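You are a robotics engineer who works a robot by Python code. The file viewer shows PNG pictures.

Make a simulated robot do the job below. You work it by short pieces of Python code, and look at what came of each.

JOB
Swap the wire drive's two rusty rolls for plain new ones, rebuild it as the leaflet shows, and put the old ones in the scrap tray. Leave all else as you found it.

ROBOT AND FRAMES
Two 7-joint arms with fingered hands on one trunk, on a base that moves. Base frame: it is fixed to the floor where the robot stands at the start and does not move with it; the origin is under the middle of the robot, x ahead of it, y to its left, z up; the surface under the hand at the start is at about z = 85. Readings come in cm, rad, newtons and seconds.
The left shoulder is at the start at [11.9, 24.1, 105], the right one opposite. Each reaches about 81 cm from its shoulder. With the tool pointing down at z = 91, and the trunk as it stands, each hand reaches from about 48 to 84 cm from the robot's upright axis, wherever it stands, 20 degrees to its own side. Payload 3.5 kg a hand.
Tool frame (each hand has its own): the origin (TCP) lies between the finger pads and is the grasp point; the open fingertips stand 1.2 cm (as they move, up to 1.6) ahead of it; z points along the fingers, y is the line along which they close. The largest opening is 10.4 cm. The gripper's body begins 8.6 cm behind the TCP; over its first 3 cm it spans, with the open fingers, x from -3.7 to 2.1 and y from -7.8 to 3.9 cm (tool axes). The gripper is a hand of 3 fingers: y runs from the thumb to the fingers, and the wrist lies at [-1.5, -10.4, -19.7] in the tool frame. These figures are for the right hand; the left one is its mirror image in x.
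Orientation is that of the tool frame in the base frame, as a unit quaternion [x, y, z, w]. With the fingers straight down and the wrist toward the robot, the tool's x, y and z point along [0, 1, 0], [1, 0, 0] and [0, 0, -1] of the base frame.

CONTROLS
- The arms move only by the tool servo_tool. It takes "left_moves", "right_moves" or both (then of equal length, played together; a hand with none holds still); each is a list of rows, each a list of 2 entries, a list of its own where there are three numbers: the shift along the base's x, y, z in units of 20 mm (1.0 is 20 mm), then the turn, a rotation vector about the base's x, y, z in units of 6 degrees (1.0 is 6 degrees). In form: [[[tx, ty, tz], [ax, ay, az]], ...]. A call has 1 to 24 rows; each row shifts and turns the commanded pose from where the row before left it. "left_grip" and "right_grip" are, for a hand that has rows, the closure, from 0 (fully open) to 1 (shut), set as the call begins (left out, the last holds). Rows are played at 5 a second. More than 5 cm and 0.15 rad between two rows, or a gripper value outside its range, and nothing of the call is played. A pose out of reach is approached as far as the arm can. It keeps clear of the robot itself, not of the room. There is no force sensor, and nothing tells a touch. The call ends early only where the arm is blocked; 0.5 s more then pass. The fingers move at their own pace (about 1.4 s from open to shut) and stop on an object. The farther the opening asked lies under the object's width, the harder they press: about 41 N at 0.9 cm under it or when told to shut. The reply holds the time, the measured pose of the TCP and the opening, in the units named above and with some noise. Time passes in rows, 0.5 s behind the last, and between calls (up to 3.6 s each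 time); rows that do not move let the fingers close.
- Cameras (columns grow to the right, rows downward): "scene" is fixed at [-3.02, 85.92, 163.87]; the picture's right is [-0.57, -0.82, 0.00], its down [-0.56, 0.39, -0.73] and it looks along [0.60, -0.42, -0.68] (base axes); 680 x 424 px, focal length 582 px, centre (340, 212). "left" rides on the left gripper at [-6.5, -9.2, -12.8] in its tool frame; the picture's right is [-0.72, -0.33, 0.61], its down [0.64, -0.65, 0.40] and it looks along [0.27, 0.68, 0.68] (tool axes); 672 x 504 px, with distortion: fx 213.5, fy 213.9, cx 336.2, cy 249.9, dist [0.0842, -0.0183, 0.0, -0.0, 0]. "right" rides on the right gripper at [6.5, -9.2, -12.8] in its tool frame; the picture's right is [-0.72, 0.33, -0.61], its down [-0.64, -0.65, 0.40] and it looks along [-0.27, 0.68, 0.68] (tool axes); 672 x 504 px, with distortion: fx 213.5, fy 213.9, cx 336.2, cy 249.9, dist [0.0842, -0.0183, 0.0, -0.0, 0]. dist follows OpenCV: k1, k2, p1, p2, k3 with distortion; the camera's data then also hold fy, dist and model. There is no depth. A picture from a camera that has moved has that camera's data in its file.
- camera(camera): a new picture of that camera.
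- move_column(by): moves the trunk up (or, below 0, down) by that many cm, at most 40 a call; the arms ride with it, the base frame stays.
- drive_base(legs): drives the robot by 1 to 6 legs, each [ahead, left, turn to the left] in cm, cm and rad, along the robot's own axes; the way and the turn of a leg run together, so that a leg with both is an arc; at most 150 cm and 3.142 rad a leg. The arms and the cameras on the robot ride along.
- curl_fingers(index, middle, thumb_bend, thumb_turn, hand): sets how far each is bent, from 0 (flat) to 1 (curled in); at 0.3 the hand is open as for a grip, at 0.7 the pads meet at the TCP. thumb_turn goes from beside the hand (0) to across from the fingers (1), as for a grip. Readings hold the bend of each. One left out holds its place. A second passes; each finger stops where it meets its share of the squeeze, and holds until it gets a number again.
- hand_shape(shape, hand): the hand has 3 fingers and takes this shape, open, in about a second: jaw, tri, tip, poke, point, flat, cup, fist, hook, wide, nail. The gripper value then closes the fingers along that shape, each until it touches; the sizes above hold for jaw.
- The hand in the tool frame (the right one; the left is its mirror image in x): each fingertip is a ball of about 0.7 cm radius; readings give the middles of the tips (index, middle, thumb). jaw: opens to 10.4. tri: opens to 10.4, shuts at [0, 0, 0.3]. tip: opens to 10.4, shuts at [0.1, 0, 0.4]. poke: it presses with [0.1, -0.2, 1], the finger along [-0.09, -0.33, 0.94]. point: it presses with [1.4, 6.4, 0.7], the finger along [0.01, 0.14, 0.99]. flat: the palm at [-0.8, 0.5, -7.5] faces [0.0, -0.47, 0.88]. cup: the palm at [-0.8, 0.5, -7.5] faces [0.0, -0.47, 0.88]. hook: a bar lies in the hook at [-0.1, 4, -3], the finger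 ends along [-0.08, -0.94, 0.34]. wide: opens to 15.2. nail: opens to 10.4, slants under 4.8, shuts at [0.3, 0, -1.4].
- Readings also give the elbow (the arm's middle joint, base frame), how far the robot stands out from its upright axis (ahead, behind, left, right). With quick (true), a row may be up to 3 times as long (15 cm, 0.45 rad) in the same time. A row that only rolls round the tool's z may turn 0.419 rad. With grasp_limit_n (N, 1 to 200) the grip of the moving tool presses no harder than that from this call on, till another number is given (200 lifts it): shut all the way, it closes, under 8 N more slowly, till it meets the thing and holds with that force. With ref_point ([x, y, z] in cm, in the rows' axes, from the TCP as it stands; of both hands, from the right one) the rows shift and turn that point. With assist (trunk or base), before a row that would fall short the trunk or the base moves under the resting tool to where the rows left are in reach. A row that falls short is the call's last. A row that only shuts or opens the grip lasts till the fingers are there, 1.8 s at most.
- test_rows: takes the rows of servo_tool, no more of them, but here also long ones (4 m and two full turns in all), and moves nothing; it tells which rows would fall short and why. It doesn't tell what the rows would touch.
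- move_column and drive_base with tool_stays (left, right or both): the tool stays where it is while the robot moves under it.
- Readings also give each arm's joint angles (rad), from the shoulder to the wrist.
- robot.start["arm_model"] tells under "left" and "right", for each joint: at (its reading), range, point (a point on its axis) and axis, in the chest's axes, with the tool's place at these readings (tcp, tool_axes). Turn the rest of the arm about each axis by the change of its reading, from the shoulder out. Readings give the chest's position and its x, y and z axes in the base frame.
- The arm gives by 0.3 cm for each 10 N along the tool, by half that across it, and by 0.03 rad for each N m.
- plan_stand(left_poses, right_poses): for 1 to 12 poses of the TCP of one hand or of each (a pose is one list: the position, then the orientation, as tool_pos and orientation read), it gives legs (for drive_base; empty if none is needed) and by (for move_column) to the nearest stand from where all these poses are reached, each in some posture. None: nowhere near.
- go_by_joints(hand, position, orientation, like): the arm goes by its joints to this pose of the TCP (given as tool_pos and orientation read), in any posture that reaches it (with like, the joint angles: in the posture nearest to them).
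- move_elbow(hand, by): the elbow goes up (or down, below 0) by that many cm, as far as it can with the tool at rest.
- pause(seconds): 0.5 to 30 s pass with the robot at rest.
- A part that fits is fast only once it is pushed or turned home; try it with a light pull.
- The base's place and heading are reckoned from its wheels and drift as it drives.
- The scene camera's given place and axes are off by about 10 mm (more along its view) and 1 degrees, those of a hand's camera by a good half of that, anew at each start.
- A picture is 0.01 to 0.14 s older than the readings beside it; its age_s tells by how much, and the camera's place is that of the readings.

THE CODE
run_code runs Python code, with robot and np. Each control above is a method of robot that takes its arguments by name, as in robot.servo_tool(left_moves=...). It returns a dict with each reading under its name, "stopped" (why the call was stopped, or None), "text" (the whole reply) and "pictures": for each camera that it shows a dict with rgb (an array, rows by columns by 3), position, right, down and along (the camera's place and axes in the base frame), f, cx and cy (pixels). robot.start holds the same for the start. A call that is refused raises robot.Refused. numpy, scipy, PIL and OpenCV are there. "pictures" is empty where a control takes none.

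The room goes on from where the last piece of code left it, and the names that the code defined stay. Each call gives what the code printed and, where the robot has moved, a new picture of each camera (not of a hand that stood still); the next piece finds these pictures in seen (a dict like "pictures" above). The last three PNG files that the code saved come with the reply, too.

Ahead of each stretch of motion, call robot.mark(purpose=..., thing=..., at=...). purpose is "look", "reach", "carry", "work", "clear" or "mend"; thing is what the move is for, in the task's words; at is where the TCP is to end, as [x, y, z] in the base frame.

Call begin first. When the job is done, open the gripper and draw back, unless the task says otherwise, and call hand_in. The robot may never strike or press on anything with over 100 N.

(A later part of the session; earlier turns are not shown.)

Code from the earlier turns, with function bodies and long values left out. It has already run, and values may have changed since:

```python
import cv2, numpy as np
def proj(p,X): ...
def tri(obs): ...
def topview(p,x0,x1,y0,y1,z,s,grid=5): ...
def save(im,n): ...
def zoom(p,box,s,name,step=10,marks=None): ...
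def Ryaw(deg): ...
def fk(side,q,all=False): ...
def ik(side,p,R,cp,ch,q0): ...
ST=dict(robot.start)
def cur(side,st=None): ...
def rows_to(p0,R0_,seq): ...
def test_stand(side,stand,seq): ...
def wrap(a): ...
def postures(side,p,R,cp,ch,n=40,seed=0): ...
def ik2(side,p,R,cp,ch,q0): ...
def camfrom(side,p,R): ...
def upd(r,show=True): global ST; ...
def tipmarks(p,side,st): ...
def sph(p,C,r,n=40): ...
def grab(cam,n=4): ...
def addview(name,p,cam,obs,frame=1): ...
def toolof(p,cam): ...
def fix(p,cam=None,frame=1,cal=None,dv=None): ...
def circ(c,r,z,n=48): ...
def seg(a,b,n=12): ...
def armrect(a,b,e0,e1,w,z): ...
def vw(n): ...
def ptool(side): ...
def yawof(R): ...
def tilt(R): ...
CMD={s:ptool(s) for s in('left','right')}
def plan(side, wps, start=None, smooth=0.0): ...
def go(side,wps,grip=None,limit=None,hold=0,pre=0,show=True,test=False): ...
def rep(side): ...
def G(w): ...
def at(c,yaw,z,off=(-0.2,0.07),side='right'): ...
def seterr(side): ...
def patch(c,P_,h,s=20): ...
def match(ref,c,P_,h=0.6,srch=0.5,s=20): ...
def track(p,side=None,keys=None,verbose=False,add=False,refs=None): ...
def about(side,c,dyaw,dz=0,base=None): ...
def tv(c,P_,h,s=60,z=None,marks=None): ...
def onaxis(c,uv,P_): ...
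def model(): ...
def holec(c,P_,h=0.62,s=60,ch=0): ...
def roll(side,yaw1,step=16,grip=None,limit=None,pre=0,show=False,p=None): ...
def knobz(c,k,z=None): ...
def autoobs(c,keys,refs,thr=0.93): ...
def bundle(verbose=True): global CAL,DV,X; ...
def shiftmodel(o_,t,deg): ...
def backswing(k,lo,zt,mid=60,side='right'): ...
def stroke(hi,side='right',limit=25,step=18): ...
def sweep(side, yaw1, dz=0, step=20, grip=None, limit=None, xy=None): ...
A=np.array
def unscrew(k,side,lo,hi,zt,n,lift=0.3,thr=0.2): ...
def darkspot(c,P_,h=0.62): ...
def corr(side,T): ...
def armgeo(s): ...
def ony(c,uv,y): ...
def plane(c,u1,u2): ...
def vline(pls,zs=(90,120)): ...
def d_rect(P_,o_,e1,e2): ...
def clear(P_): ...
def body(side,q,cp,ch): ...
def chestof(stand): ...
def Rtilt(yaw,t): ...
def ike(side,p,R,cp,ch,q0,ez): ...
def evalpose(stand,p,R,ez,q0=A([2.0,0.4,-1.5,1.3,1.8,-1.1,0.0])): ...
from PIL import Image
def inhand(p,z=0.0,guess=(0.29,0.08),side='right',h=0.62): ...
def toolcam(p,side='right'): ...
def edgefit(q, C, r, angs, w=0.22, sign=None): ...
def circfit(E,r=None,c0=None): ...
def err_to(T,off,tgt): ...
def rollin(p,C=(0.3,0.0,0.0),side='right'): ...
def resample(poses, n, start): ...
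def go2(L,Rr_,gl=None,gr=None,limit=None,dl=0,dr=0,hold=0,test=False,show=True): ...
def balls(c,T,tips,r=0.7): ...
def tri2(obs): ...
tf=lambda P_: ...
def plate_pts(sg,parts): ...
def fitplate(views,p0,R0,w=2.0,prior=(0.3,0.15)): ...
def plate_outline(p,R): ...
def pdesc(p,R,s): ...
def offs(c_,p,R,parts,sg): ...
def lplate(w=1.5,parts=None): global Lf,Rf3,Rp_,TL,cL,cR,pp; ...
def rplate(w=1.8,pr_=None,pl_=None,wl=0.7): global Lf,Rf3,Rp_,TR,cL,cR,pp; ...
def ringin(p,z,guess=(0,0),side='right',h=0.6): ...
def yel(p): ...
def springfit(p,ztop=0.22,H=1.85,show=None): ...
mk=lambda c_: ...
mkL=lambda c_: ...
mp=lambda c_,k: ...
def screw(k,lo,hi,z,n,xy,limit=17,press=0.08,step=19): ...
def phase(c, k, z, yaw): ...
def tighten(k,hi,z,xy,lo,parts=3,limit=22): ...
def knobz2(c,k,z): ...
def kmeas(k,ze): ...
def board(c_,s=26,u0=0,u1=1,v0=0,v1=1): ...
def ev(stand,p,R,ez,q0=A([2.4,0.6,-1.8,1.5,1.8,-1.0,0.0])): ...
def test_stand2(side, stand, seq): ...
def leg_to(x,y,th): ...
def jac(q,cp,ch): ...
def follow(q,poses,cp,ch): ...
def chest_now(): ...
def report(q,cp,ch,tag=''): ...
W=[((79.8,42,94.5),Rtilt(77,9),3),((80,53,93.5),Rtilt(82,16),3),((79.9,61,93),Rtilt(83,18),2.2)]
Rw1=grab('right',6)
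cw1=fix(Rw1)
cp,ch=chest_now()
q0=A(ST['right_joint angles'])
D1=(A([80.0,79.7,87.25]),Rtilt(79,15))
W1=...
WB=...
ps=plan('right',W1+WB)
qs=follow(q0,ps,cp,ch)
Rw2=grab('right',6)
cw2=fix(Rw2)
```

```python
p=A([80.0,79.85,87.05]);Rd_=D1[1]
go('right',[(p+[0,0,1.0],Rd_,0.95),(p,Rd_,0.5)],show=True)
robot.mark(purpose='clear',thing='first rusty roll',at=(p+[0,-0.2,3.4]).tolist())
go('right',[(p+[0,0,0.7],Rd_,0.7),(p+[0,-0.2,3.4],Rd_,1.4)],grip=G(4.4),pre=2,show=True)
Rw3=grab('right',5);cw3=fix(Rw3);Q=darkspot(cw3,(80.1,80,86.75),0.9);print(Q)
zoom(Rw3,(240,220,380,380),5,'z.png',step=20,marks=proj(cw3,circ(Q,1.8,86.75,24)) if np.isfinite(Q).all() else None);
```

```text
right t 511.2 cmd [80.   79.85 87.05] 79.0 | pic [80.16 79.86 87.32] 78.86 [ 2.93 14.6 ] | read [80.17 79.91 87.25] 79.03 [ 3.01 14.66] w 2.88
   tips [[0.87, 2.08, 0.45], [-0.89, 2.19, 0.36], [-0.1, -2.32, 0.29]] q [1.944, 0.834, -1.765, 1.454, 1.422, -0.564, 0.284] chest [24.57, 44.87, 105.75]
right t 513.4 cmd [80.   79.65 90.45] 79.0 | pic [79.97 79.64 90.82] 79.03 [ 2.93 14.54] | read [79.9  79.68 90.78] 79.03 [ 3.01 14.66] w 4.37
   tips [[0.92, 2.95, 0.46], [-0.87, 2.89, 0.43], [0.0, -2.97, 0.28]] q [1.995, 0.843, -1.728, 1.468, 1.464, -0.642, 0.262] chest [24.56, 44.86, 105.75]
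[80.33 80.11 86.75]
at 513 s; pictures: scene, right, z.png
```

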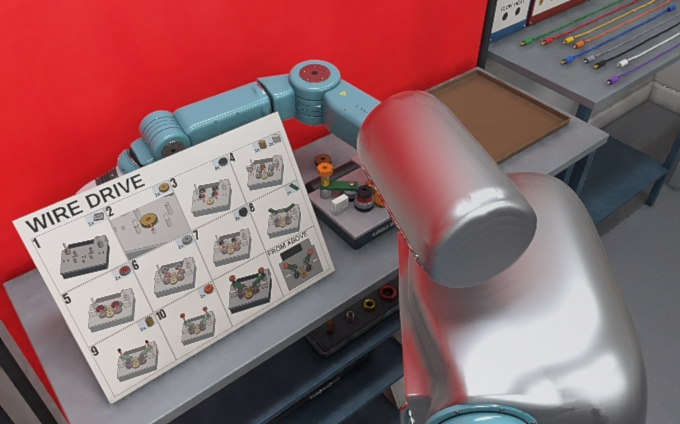

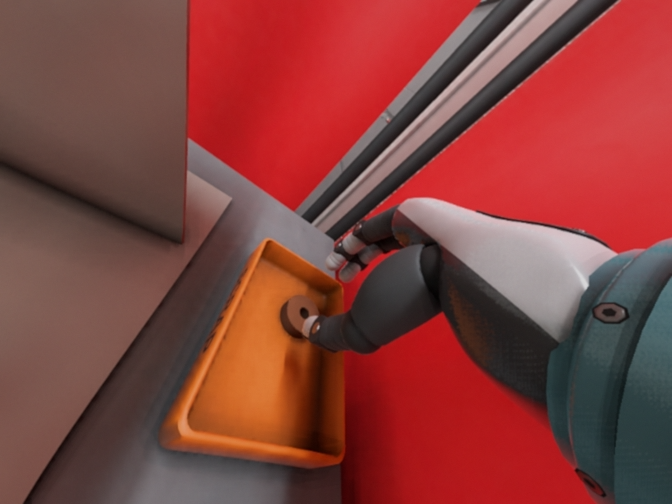

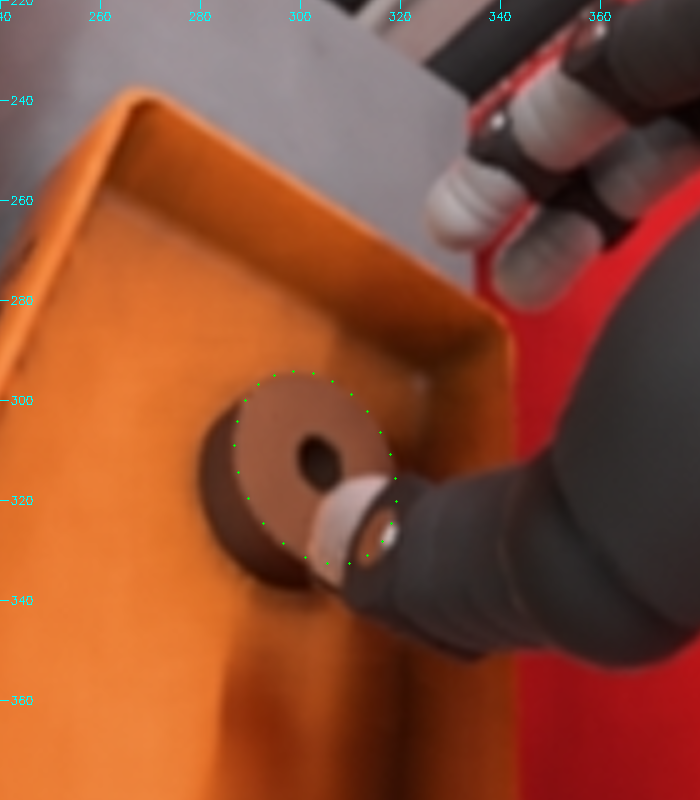

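```python
oL=A([81.19,31.29,86.33]);YO=79.0;pg=at(oL,YO,86.2,off=(0.1,0.05))
robot.mark(purpose='reach',thing='second rusty roll',at=pg.tolist())
WB=[((79.9,76,91.8),Rtilt(81,16),2.2),((79.8,70,92.6),Rtilt(83,18),3),((79.9,61,93),Rtilt(83,18),3.2),((80,53,93.5),Rtilt(82,16),3.5),((80.6,41,93.3),Rtilt(80,6),3.5),(pg+[-0.1,1.5,5],Ryaw(YO),3),(pg+[0,-0.1,2.5],Ryaw(YO),1.6)]
ps=plan('right',WB+[(pg,YO,1)]);qs=follow(A(ST['right_joint angles']),ps,*chest_now())
for i in(len(ps)-4,len(ps)-1): report(qs[i],*chest_now())
go('right',WB,test=True);go('right',WB,hold=1)
report(A(ST['right_joint angles']),*chest_now())
Rr=grab('right',5);c=fix(Rr);T=toolof(Rr,'right');Q=darkspot(c,oL,0.7);print(Q,T[1].T@(Q-T[0]))
zoom(Rr,(275,245,365,335),8,'z.png',marks=np.vstack([proj(c,circ(Q,1.8,86.33,24)),proj(c,circ(Q,0.5,86.33,12))]));
```

```text
el [ 59.   5. 102.] board 17.7(upper) curtain 2.5(wrist) knobs 4.2(cam) [ 2.11  2.13 -1.58  1.93  1.91 -1.3  -0.67]
 el [ 58.   5. 101.] board 17.7(upper) curtain 2.5(wrist) knobs 2.3(cam) [ 2.11  2.14 -1.66  1.94  1.89 -1.23 -0.7 ]
every row is in reach
right t 517.8 cmd [81.28 31.12 88.7 ] 79.0 | pic [81.25 31.05 88.89] 79.10 [ 0.   -0.18] | read [81.27 31.18 88.89] 79.09 [0. 0.] w 4.37
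   tips [[0.92, 2.95, 0.46], [-0.87, 2.89, 0.43], [0.0, -2.97, 0.28]] q [2.121, 2.128, -1.566, 1.932, 1.911, -1.321, -0.658] chest [24.7, 44.89, 105.64]
 el [ 59.   5. 102.] board 17.5(upper) curtain 2.5(wrist) knobs 4.5(cam) [ 2.12  2.13 -1.57  1.93  1.91 -1.32 -0.66]
[81.05 31.11 86.33] [0.21 0.03 2.56]
at 518 s; pictures: scene, right, z.png
```

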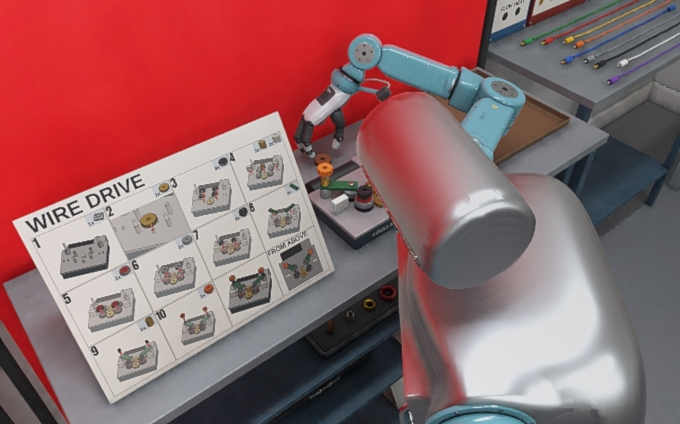

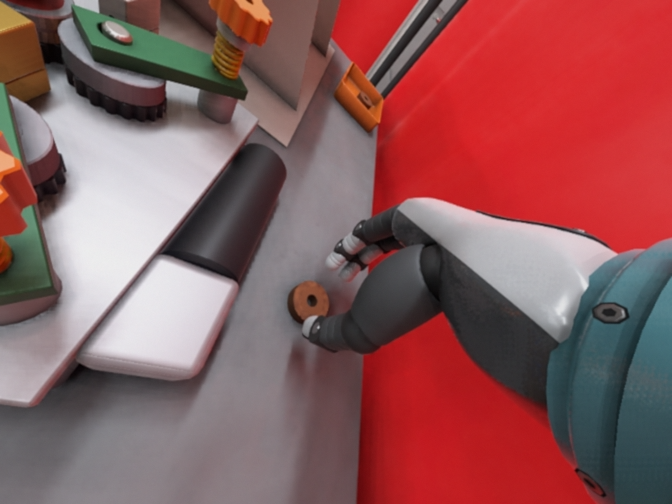

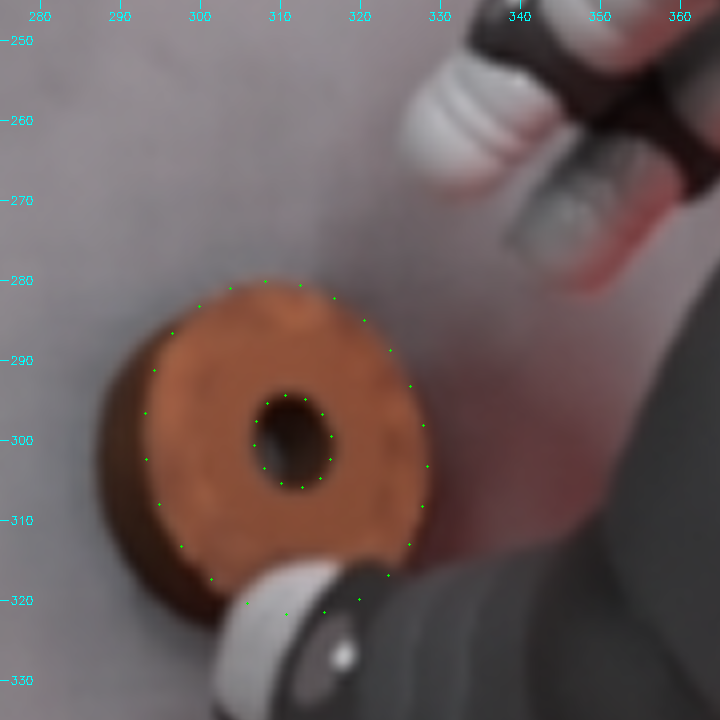

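```python
p=CMD['right'][0]+T[1]@A([0.1,0.0,0]);p[2]=86.17
go('right',[(p+[0,0,1.3],YO,1.3),(p,YO,0.65)],show=False)
go('right',[],grip=1.0,limit=9,hold=2)
Ro4=grab('right',4);o=rollin(Ro4,C=(0.1,0.05,0))
D2=(A([77.1,78.0,87.05]),Rtilt(87,15))
robot.mark(purpose='carry',thing='second rusty roll to the scrap tray',at=D2[0].tolist())
W=[(p+[0,0,1.2],YO,1.2),(p+[-0.3,2,5.5],YO,2.4),((80.4,42,93.5),Rtilt(80,7),3.3),((80,53,93.5),Rtilt(82,16),3.3),((79.9,62,93),Rtilt(83,18),3.1),((79.6,71,92.4),Rtilt(84,18),3.1),((77.9,76.5,91.3),Rtilt(86,16),2.5),(D2[0]+[0,-0.1,2.7],D2[1],1.6)]
ps=plan('right',W+[(D2[0],D2[1],1)]);qs=follow(A(ST['right_joint angles']),ps,*chest_now());print(len(ps))
worst=99
for i in range(len(ps)):
    bd,el=body('right',qs[i],*chest_now());worst=min(worst,min((clear(v[0])-v[1]).min() for v in bd.values()))
    if i>len(ps)-11: report(qs[i],*chest_now(),str(ps[i][0].round(1)))
print('worst',worst)
if ST['right_grip_width']>2.4 and worst>1.9:
    go('right',W)
    Rw4=grab('right',6);cw4=fix(Rw4);o=rollin(Rw4,C=(0.0,0.0,0));report(A(ST['right_joint angles']),*chest_now())
    T=toolof(Rw4,'right');Cc=T[0]+T[1]@(o+[0,0,0.6]);print(Cc)
    zoom(Rw4,(220,200,400,420),4,'z.png',step=20,marks=proj(cw4,circ(Cc,1.8,85.55,30)));
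```

```text
right t 520.1 cmd [81.18 31.14 86.17] 79.0 | pic [81.22 31.01 86.47] 79.02 [ 0.12 -0.13] | read [81.09 31.21 86.37] 79.09 [ 0.1  -0.13] w 3.07
   tips [[0.88, 2.1, 0.41], [-0.85, 2.13, 0.52], [-0.04, -2.41, 0.31]] q [2.11, 2.147, -1.641, 1.946, 1.894, -1.248, -0.693] chest [24.7, 44.9, 105.64]
   hole [ 0.16 -0.09  0.5 ] rim [ 0.13 -0.09]
24
[79.7 68.  92.6] el [ 74.  24. 107.] board 2.7(cam) curtain 2.2(wrist) knobs 3.8(upper) [ 2.04  1.26 -1.7   1.83  1.6  -0.65  0.05]
[79.6 71.  92.4] el [ 75.  27. 107.] board 2.8(cam) curtain 2.1(wrist) knobs 4.4(upper) [ 2.03  1.16 -1.7   1.75  1.58 -0.63  0.07]
[79.  72.8 92. ] el [ 75.  29. 107.] board 3.3(cam) curtain 2.4(wrist) knobs 5.0(upper) [ 2.02  1.1  -1.71  1.71  1.58 -0.63  0.09]
[78.5 74.7 91.7] el [ 75.  31. 108.] board 4.1(cam) curtain 2.6(wrist) knobs 5.7(upper) [ 2.01  1.03 -1.71  1.67  1.57 -0.63  0.1 ]
[77.9 76.5 91.3] el [ 75.  33. 108.] board 3.9(cam) curtain 2.9(wrist) knobs 5.9(upper) [ 2.01  0.97 -1.71  1.61  1.58 -0.63  0.1 ]
[77.5 77.2 90.5] el [ 75.  34. 107.] board 4.0(fore) curtain 3.1(wrist) knobs 5.5(upper) [ 1.99  0.94 -1.72  1.59  1.57 -0.62  0.1 ]
[77.1 77.9 89.8] el [ 75.  35. 107.] board 3.9(fore) curtain 3.3(wrist) knobs 5.1(upper) [ 1.98  0.91 -1.72  1.57  1.57 -0.61  0.1 ]
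[77.1 77.9 88.8] el [ 75.  35. 107.] board 4.2(fore) curtain 3.3(wrist) knobs 4.8(upper) [ 1.97  0.91 -1.73  1.57  1.56 -0.6   0.1 ]
[77.1 78.  88. ] el [ 75.  35. 107.] board 4.5(fore) curtain 3.3(wrist) knobs 4.6(upper) [ 1.95  0.91 -1.74  1.57  1.55 -0.58  0.1 ]
[77.1 78.  87. ] el [ 75.  35. 106.] board 4.8(fore) curtain 3.3(wrist) knobs 4.3(upper) [ 1.93  0.91 -1.74  1.57  1.54 -0.56  0.11]
worst 2.098110230968416
right t 524.8 cmd [77.1  77.9  89.75] 87.0 | pic [77.16 77.89 89.93] 86.77 [ 1.01 14.58] | read [77.25 77.84 90.09] 86.67 [ 1.   14.75] w 2.83
   tips [[0.88, 2.1, 0.41], [-0.85, 2.13, 0.52], [-0.04, -2.41, 0.31]] q [2.0, 0.909, -1.735, 1.573, 1.58, -0.621, 0.101] chest [24.7, 45.01, 105.48]
   hole [ 0.12 -0.13  0.5 ] rim [ 0.09 -0.12]
 el [ 75.  35. 107.] board 3.8(fore) curtain 3.3(wrist) knobs 5.1(upper) [ 2.    0.91 -1.74  1.57  1.58 -0.62  0.1 ]
[77.06 77.93 89.32]
at 525 s; pictures: scene, right, z.png
```

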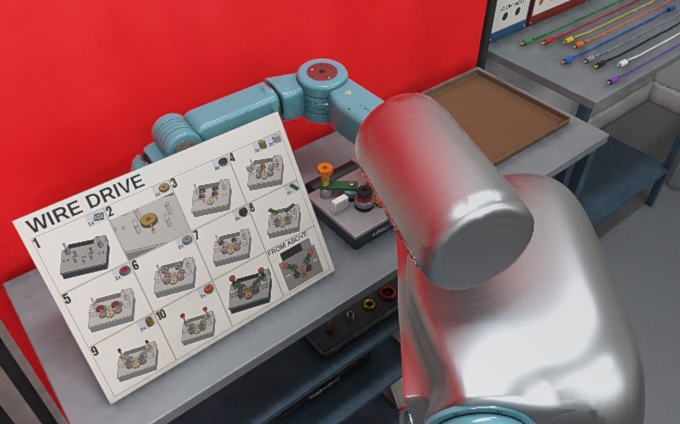

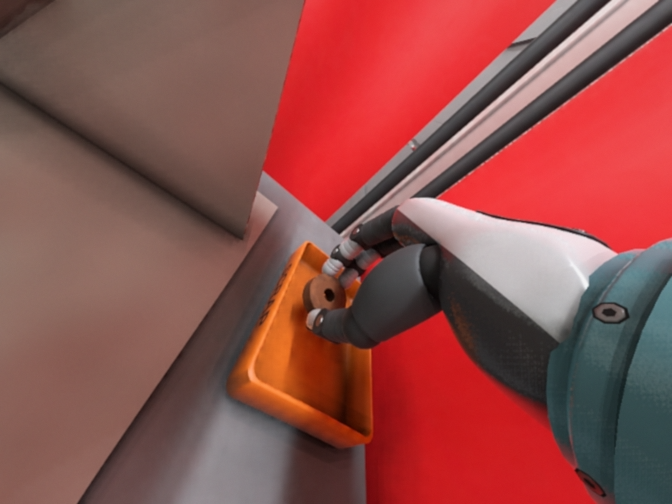

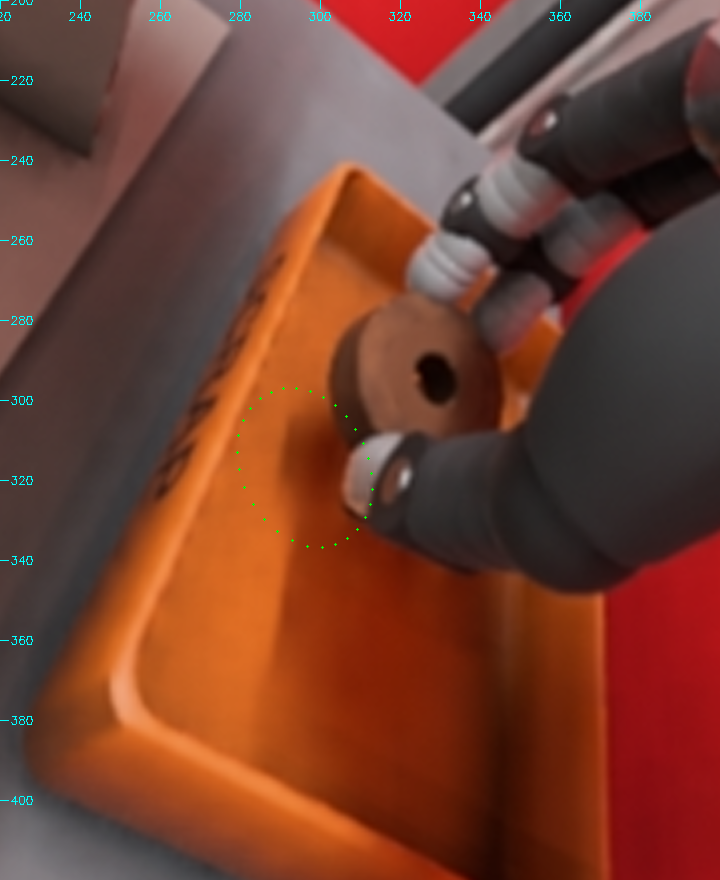

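```python
p=A([77.05,78.0,87.12]);Rd_=D2[1]
go('right',[(p+[0,0,1.0],Rd_,0.85),(p,Rd_,0.5)],show=True)
robot.mark(purpose='clear',thing='second rusty roll',at=[80,53,93.5])
go('right',[(p+[0,0,0.7],Rd_,0.7),(p+[0.1,-0.1,3.3],Rd_,1.4),((78.3,75.5,91.8),Rtilt(86,16),2.2),((79.5,70,92.6),Rtilt(84,18),2.8)],grip=G(4.4),pre=2,show=True)
Rw5=grab('right',6);cw5=fix(Rw5)
save(topview(cw5,70,90,66,90,86.75,32,2),'z.png')
```

```text
right t 526.0 cmd [77.05 78.   87.12] 87.0 | pic [77.09 77.84 87.41] 86.71 [ 0.92 14.66] | read [77.01 77.88 87.38] 86.67 [ 1.   14.75] w 2.83
   tips [[0.88, 2.1, 0.41], [-0.85, 2.13, 0.52], [-0.04, -2.41, 0.31]] q [1.951, 0.915, -1.745, 1.585, 1.527, -0.569, 0.126] chest [24.69, 45.03, 105.48]
right t 529.6 cmd [79.5 70.  92.6] 84.0 | pic [79.5  70.01 92.91] 83.99 [ 1.9  17.54] | read [79.4  70.15 92.9 ] 83.98 [ 1.95 17.69] w 4.37
   tips [[0.91, 2.95, 0.43], [-0.89, 2.89, 0.37], [0.03, -2.98, 0.35]] q [2.0, 1.189, -1.665, 1.775, 1.583, -0.644, 0.063] chest [24.56, 44.86, 105.76]
at 530 s; pictures: scene, right, z.png
```

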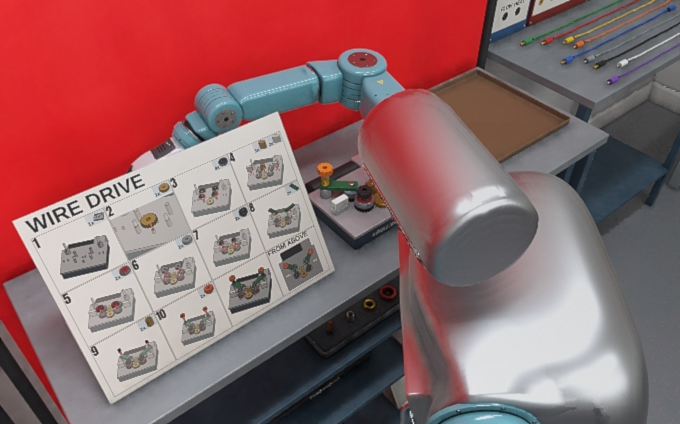

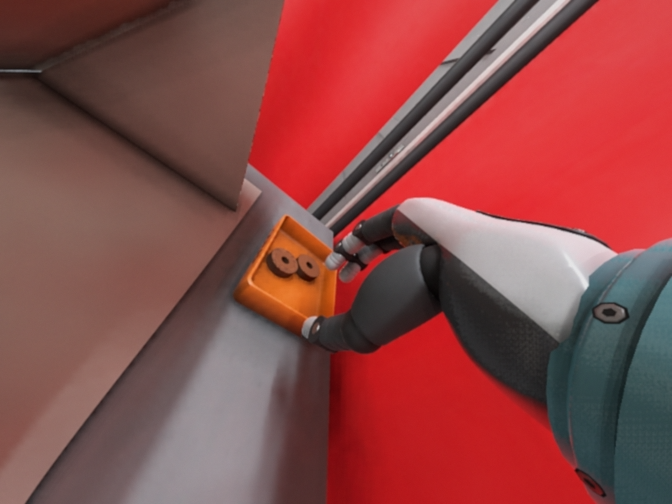

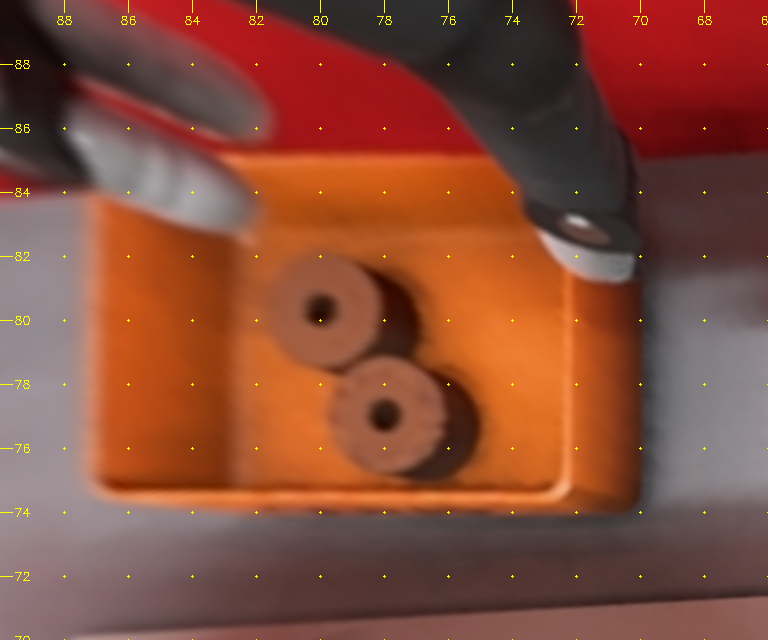

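```python
W1=[((79.9,61,93),Rtilt(83,18),3.2),((80,53,93.8),Rtilt(82,16),3.5),((79.8,44,96.5),Rtilt(76,8),3.5)]
W2=[((78,37,103),Rtilt(64,2),3.3),((75.5,33,108),Ryaw(54),3)]
ps=plan('right',W1+W2);qs=follow(A(ST['right_joint angles']),ps,*chest_now());worst=99
for i in range(len(ps)):
    bd,el=body('right',qs[i],*chest_now());worst=min(worst,min((clear(v[0])-v[1]).min() for v in bd.values()))
    if i>len(ps)-7: report(qs[i],*chest_now(),str(ps[i][0].round(1)))
print(worst);go('right',W1+W2,test=True)
if worst>1.9:
    robot.mark(purpose='clear',thing='hands away from the scrap tray and the drive',at=[75.5,33,108])
    go('right',W1,show=False)
    CMD['left']=cur('left')
    go2([(CMD['left'][0],CMD['left'][1],1)],W2,gl=0.0,gr=0.0,hold=2)
    Rz=grab('right',8);cz=fix(Rz);S=grab('scene',6)
    u,v=proj(cz,(63,32,91))[0];zoom(Rz,(u-100,v-100,u+100,v+100),4.5,'z.png',step=0)
    save(np.array(Image.fromarray(S['rgb']).resize((1360,848),Image.BICUBIC)),'s.png')
```

```text
[79.2 41.7 98.7] el [ 64.   8. 104.] board 10.2(hand) curtain 5.8(hand) knobs 8.9(upper) [ 2.15  1.9  -1.35  2.09  1.83 -1.31 -0.11]
[ 78.6  39.3 100.8] el [ 64.   8. 104.] board 10.3(hand) curtain 6.4(hand) knobs 9.1(upper) [ 2.17  1.91 -1.25  2.08  1.83 -1.45 -0.03]
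[ 78.  37. 103.] el [ 64.   8. 104.] board 10.9(hand) curtain 6.9(hand) knobs 9.1(upper) [ 2.18  1.9  -1.15  2.07  1.83 -1.58  0.04]
[ 77.2  35.7 104.7] el [ 64.   8. 104.] board 11.2(hand) curtain 7.7(hand) knobs 9.1(upper) [ 2.2   1.89 -1.07  2.07  1.84 -1.67  0.11]
[ 76.3  34.3 106.3] el [ 64.   8. 104.] board 11.8(hand) curtain 8.4(hand) knobs 9.0(upper) [ 2.21  1.87 -0.99  2.06  1.84 -1.77  0.18]
[ 75.5  33.  108. ] el [ 65.   9. 105.] board 12.7(hand) curtain 9.2(hand) knobs 8.8(upper) [ 2.22  1.85 -0.91  2.05  1.84 -1.88  0.25]
2.365815039428483
every row is in reach
left t 533.7 cmd [ 16.35  84.44 103.86] 23.4 | pic [ 16.31  84.65 103.88] 23.37 [0.06 0.05] | read [ 16.34  84.42 103.89] 23.41 [0.06 0.1 ] w 9.65
   tips [[-0.88, 5.88, 0.28], [0.91, 5.93, 0.39], [0.0, -5.98, 0.11]] q [-0.005, 1.562, 1.154, 2.346, 1.976, -1.56, 0.386] chest [24.7, 45.0, 105.45]
right t 533.7 cmd [ 75.5  33.  108. ] 54.0 | pic [ 75.42  32.98 108.24] 54.08 [-0.1 -0.1] | read [ 75.43  33.01 108.48] 54.00 [-0.07  0.14] w 10.28
   tips [[0.99, 5.71, 0.26], [-0.9, 5.82, 0.35], [0.0, -6.07, 0.23]] q [2.231, 1.822, -0.89, 2.033, 1.843, -1.906, 0.265] chest [24.7, 45.0, 105.45]
at 540 s; pictures: scene, right, left, z.png, s.png
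```

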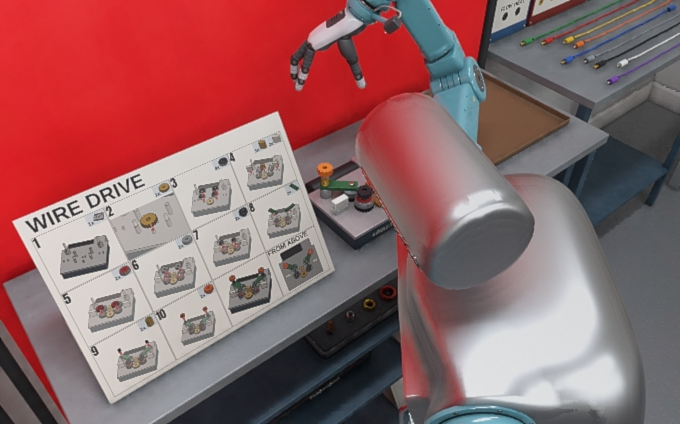

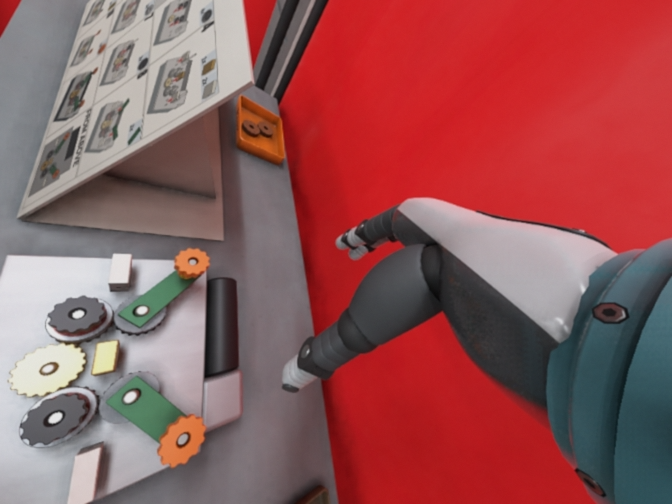

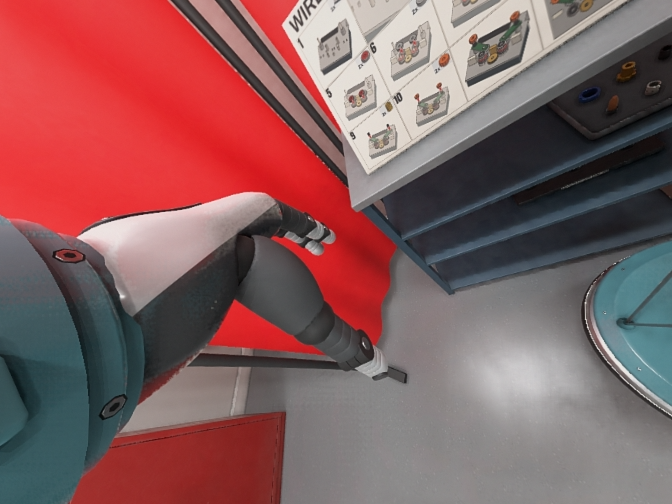

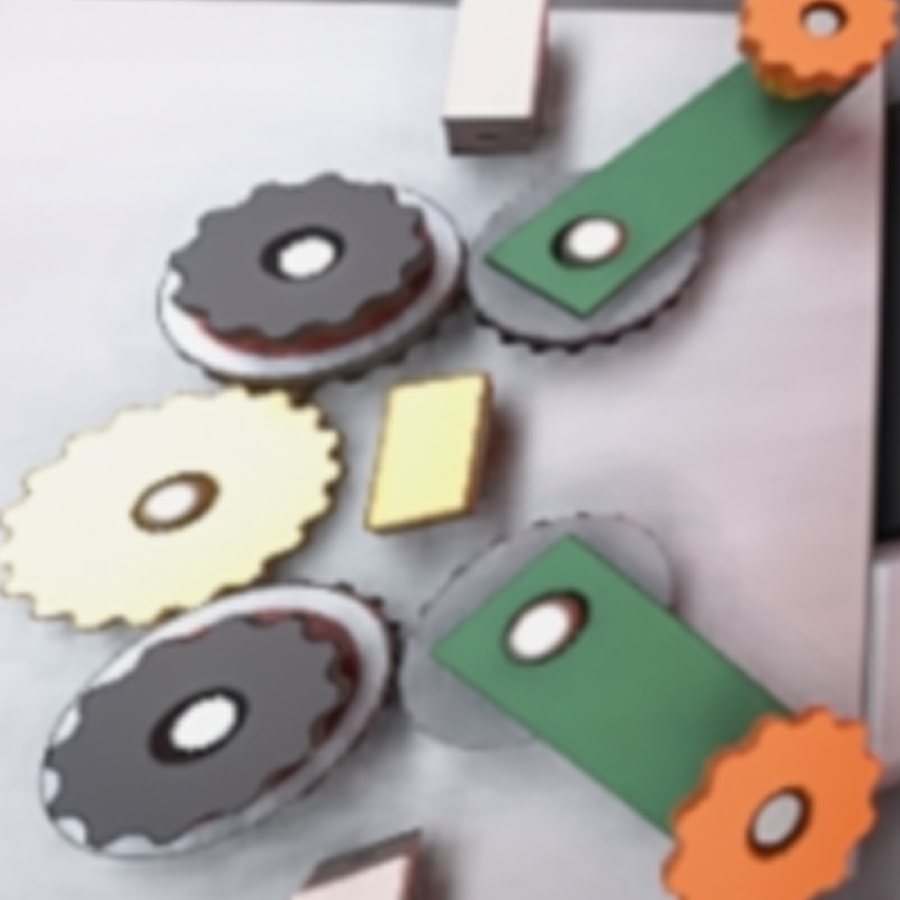

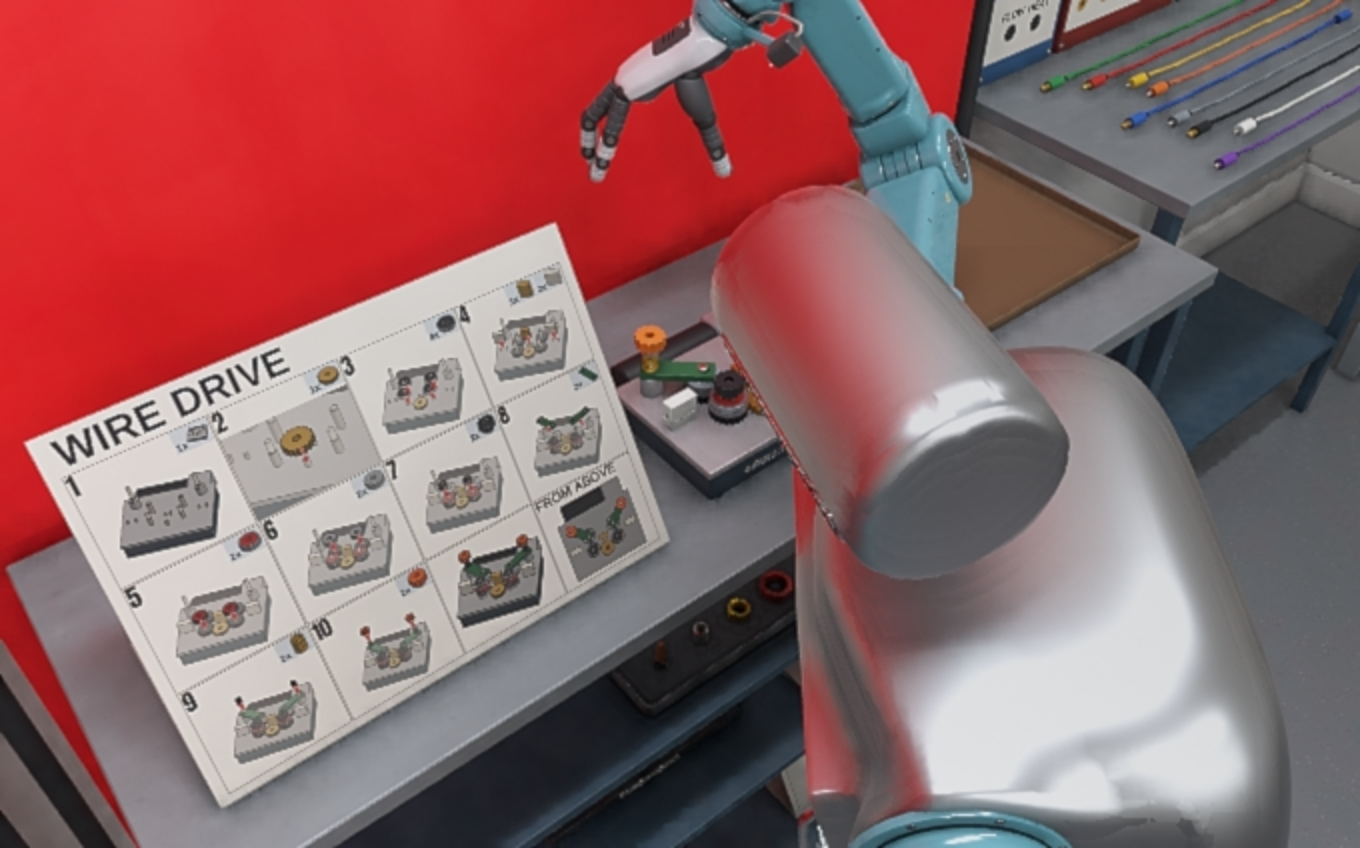

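Request:
hand_in()

```text
Handed in.
```

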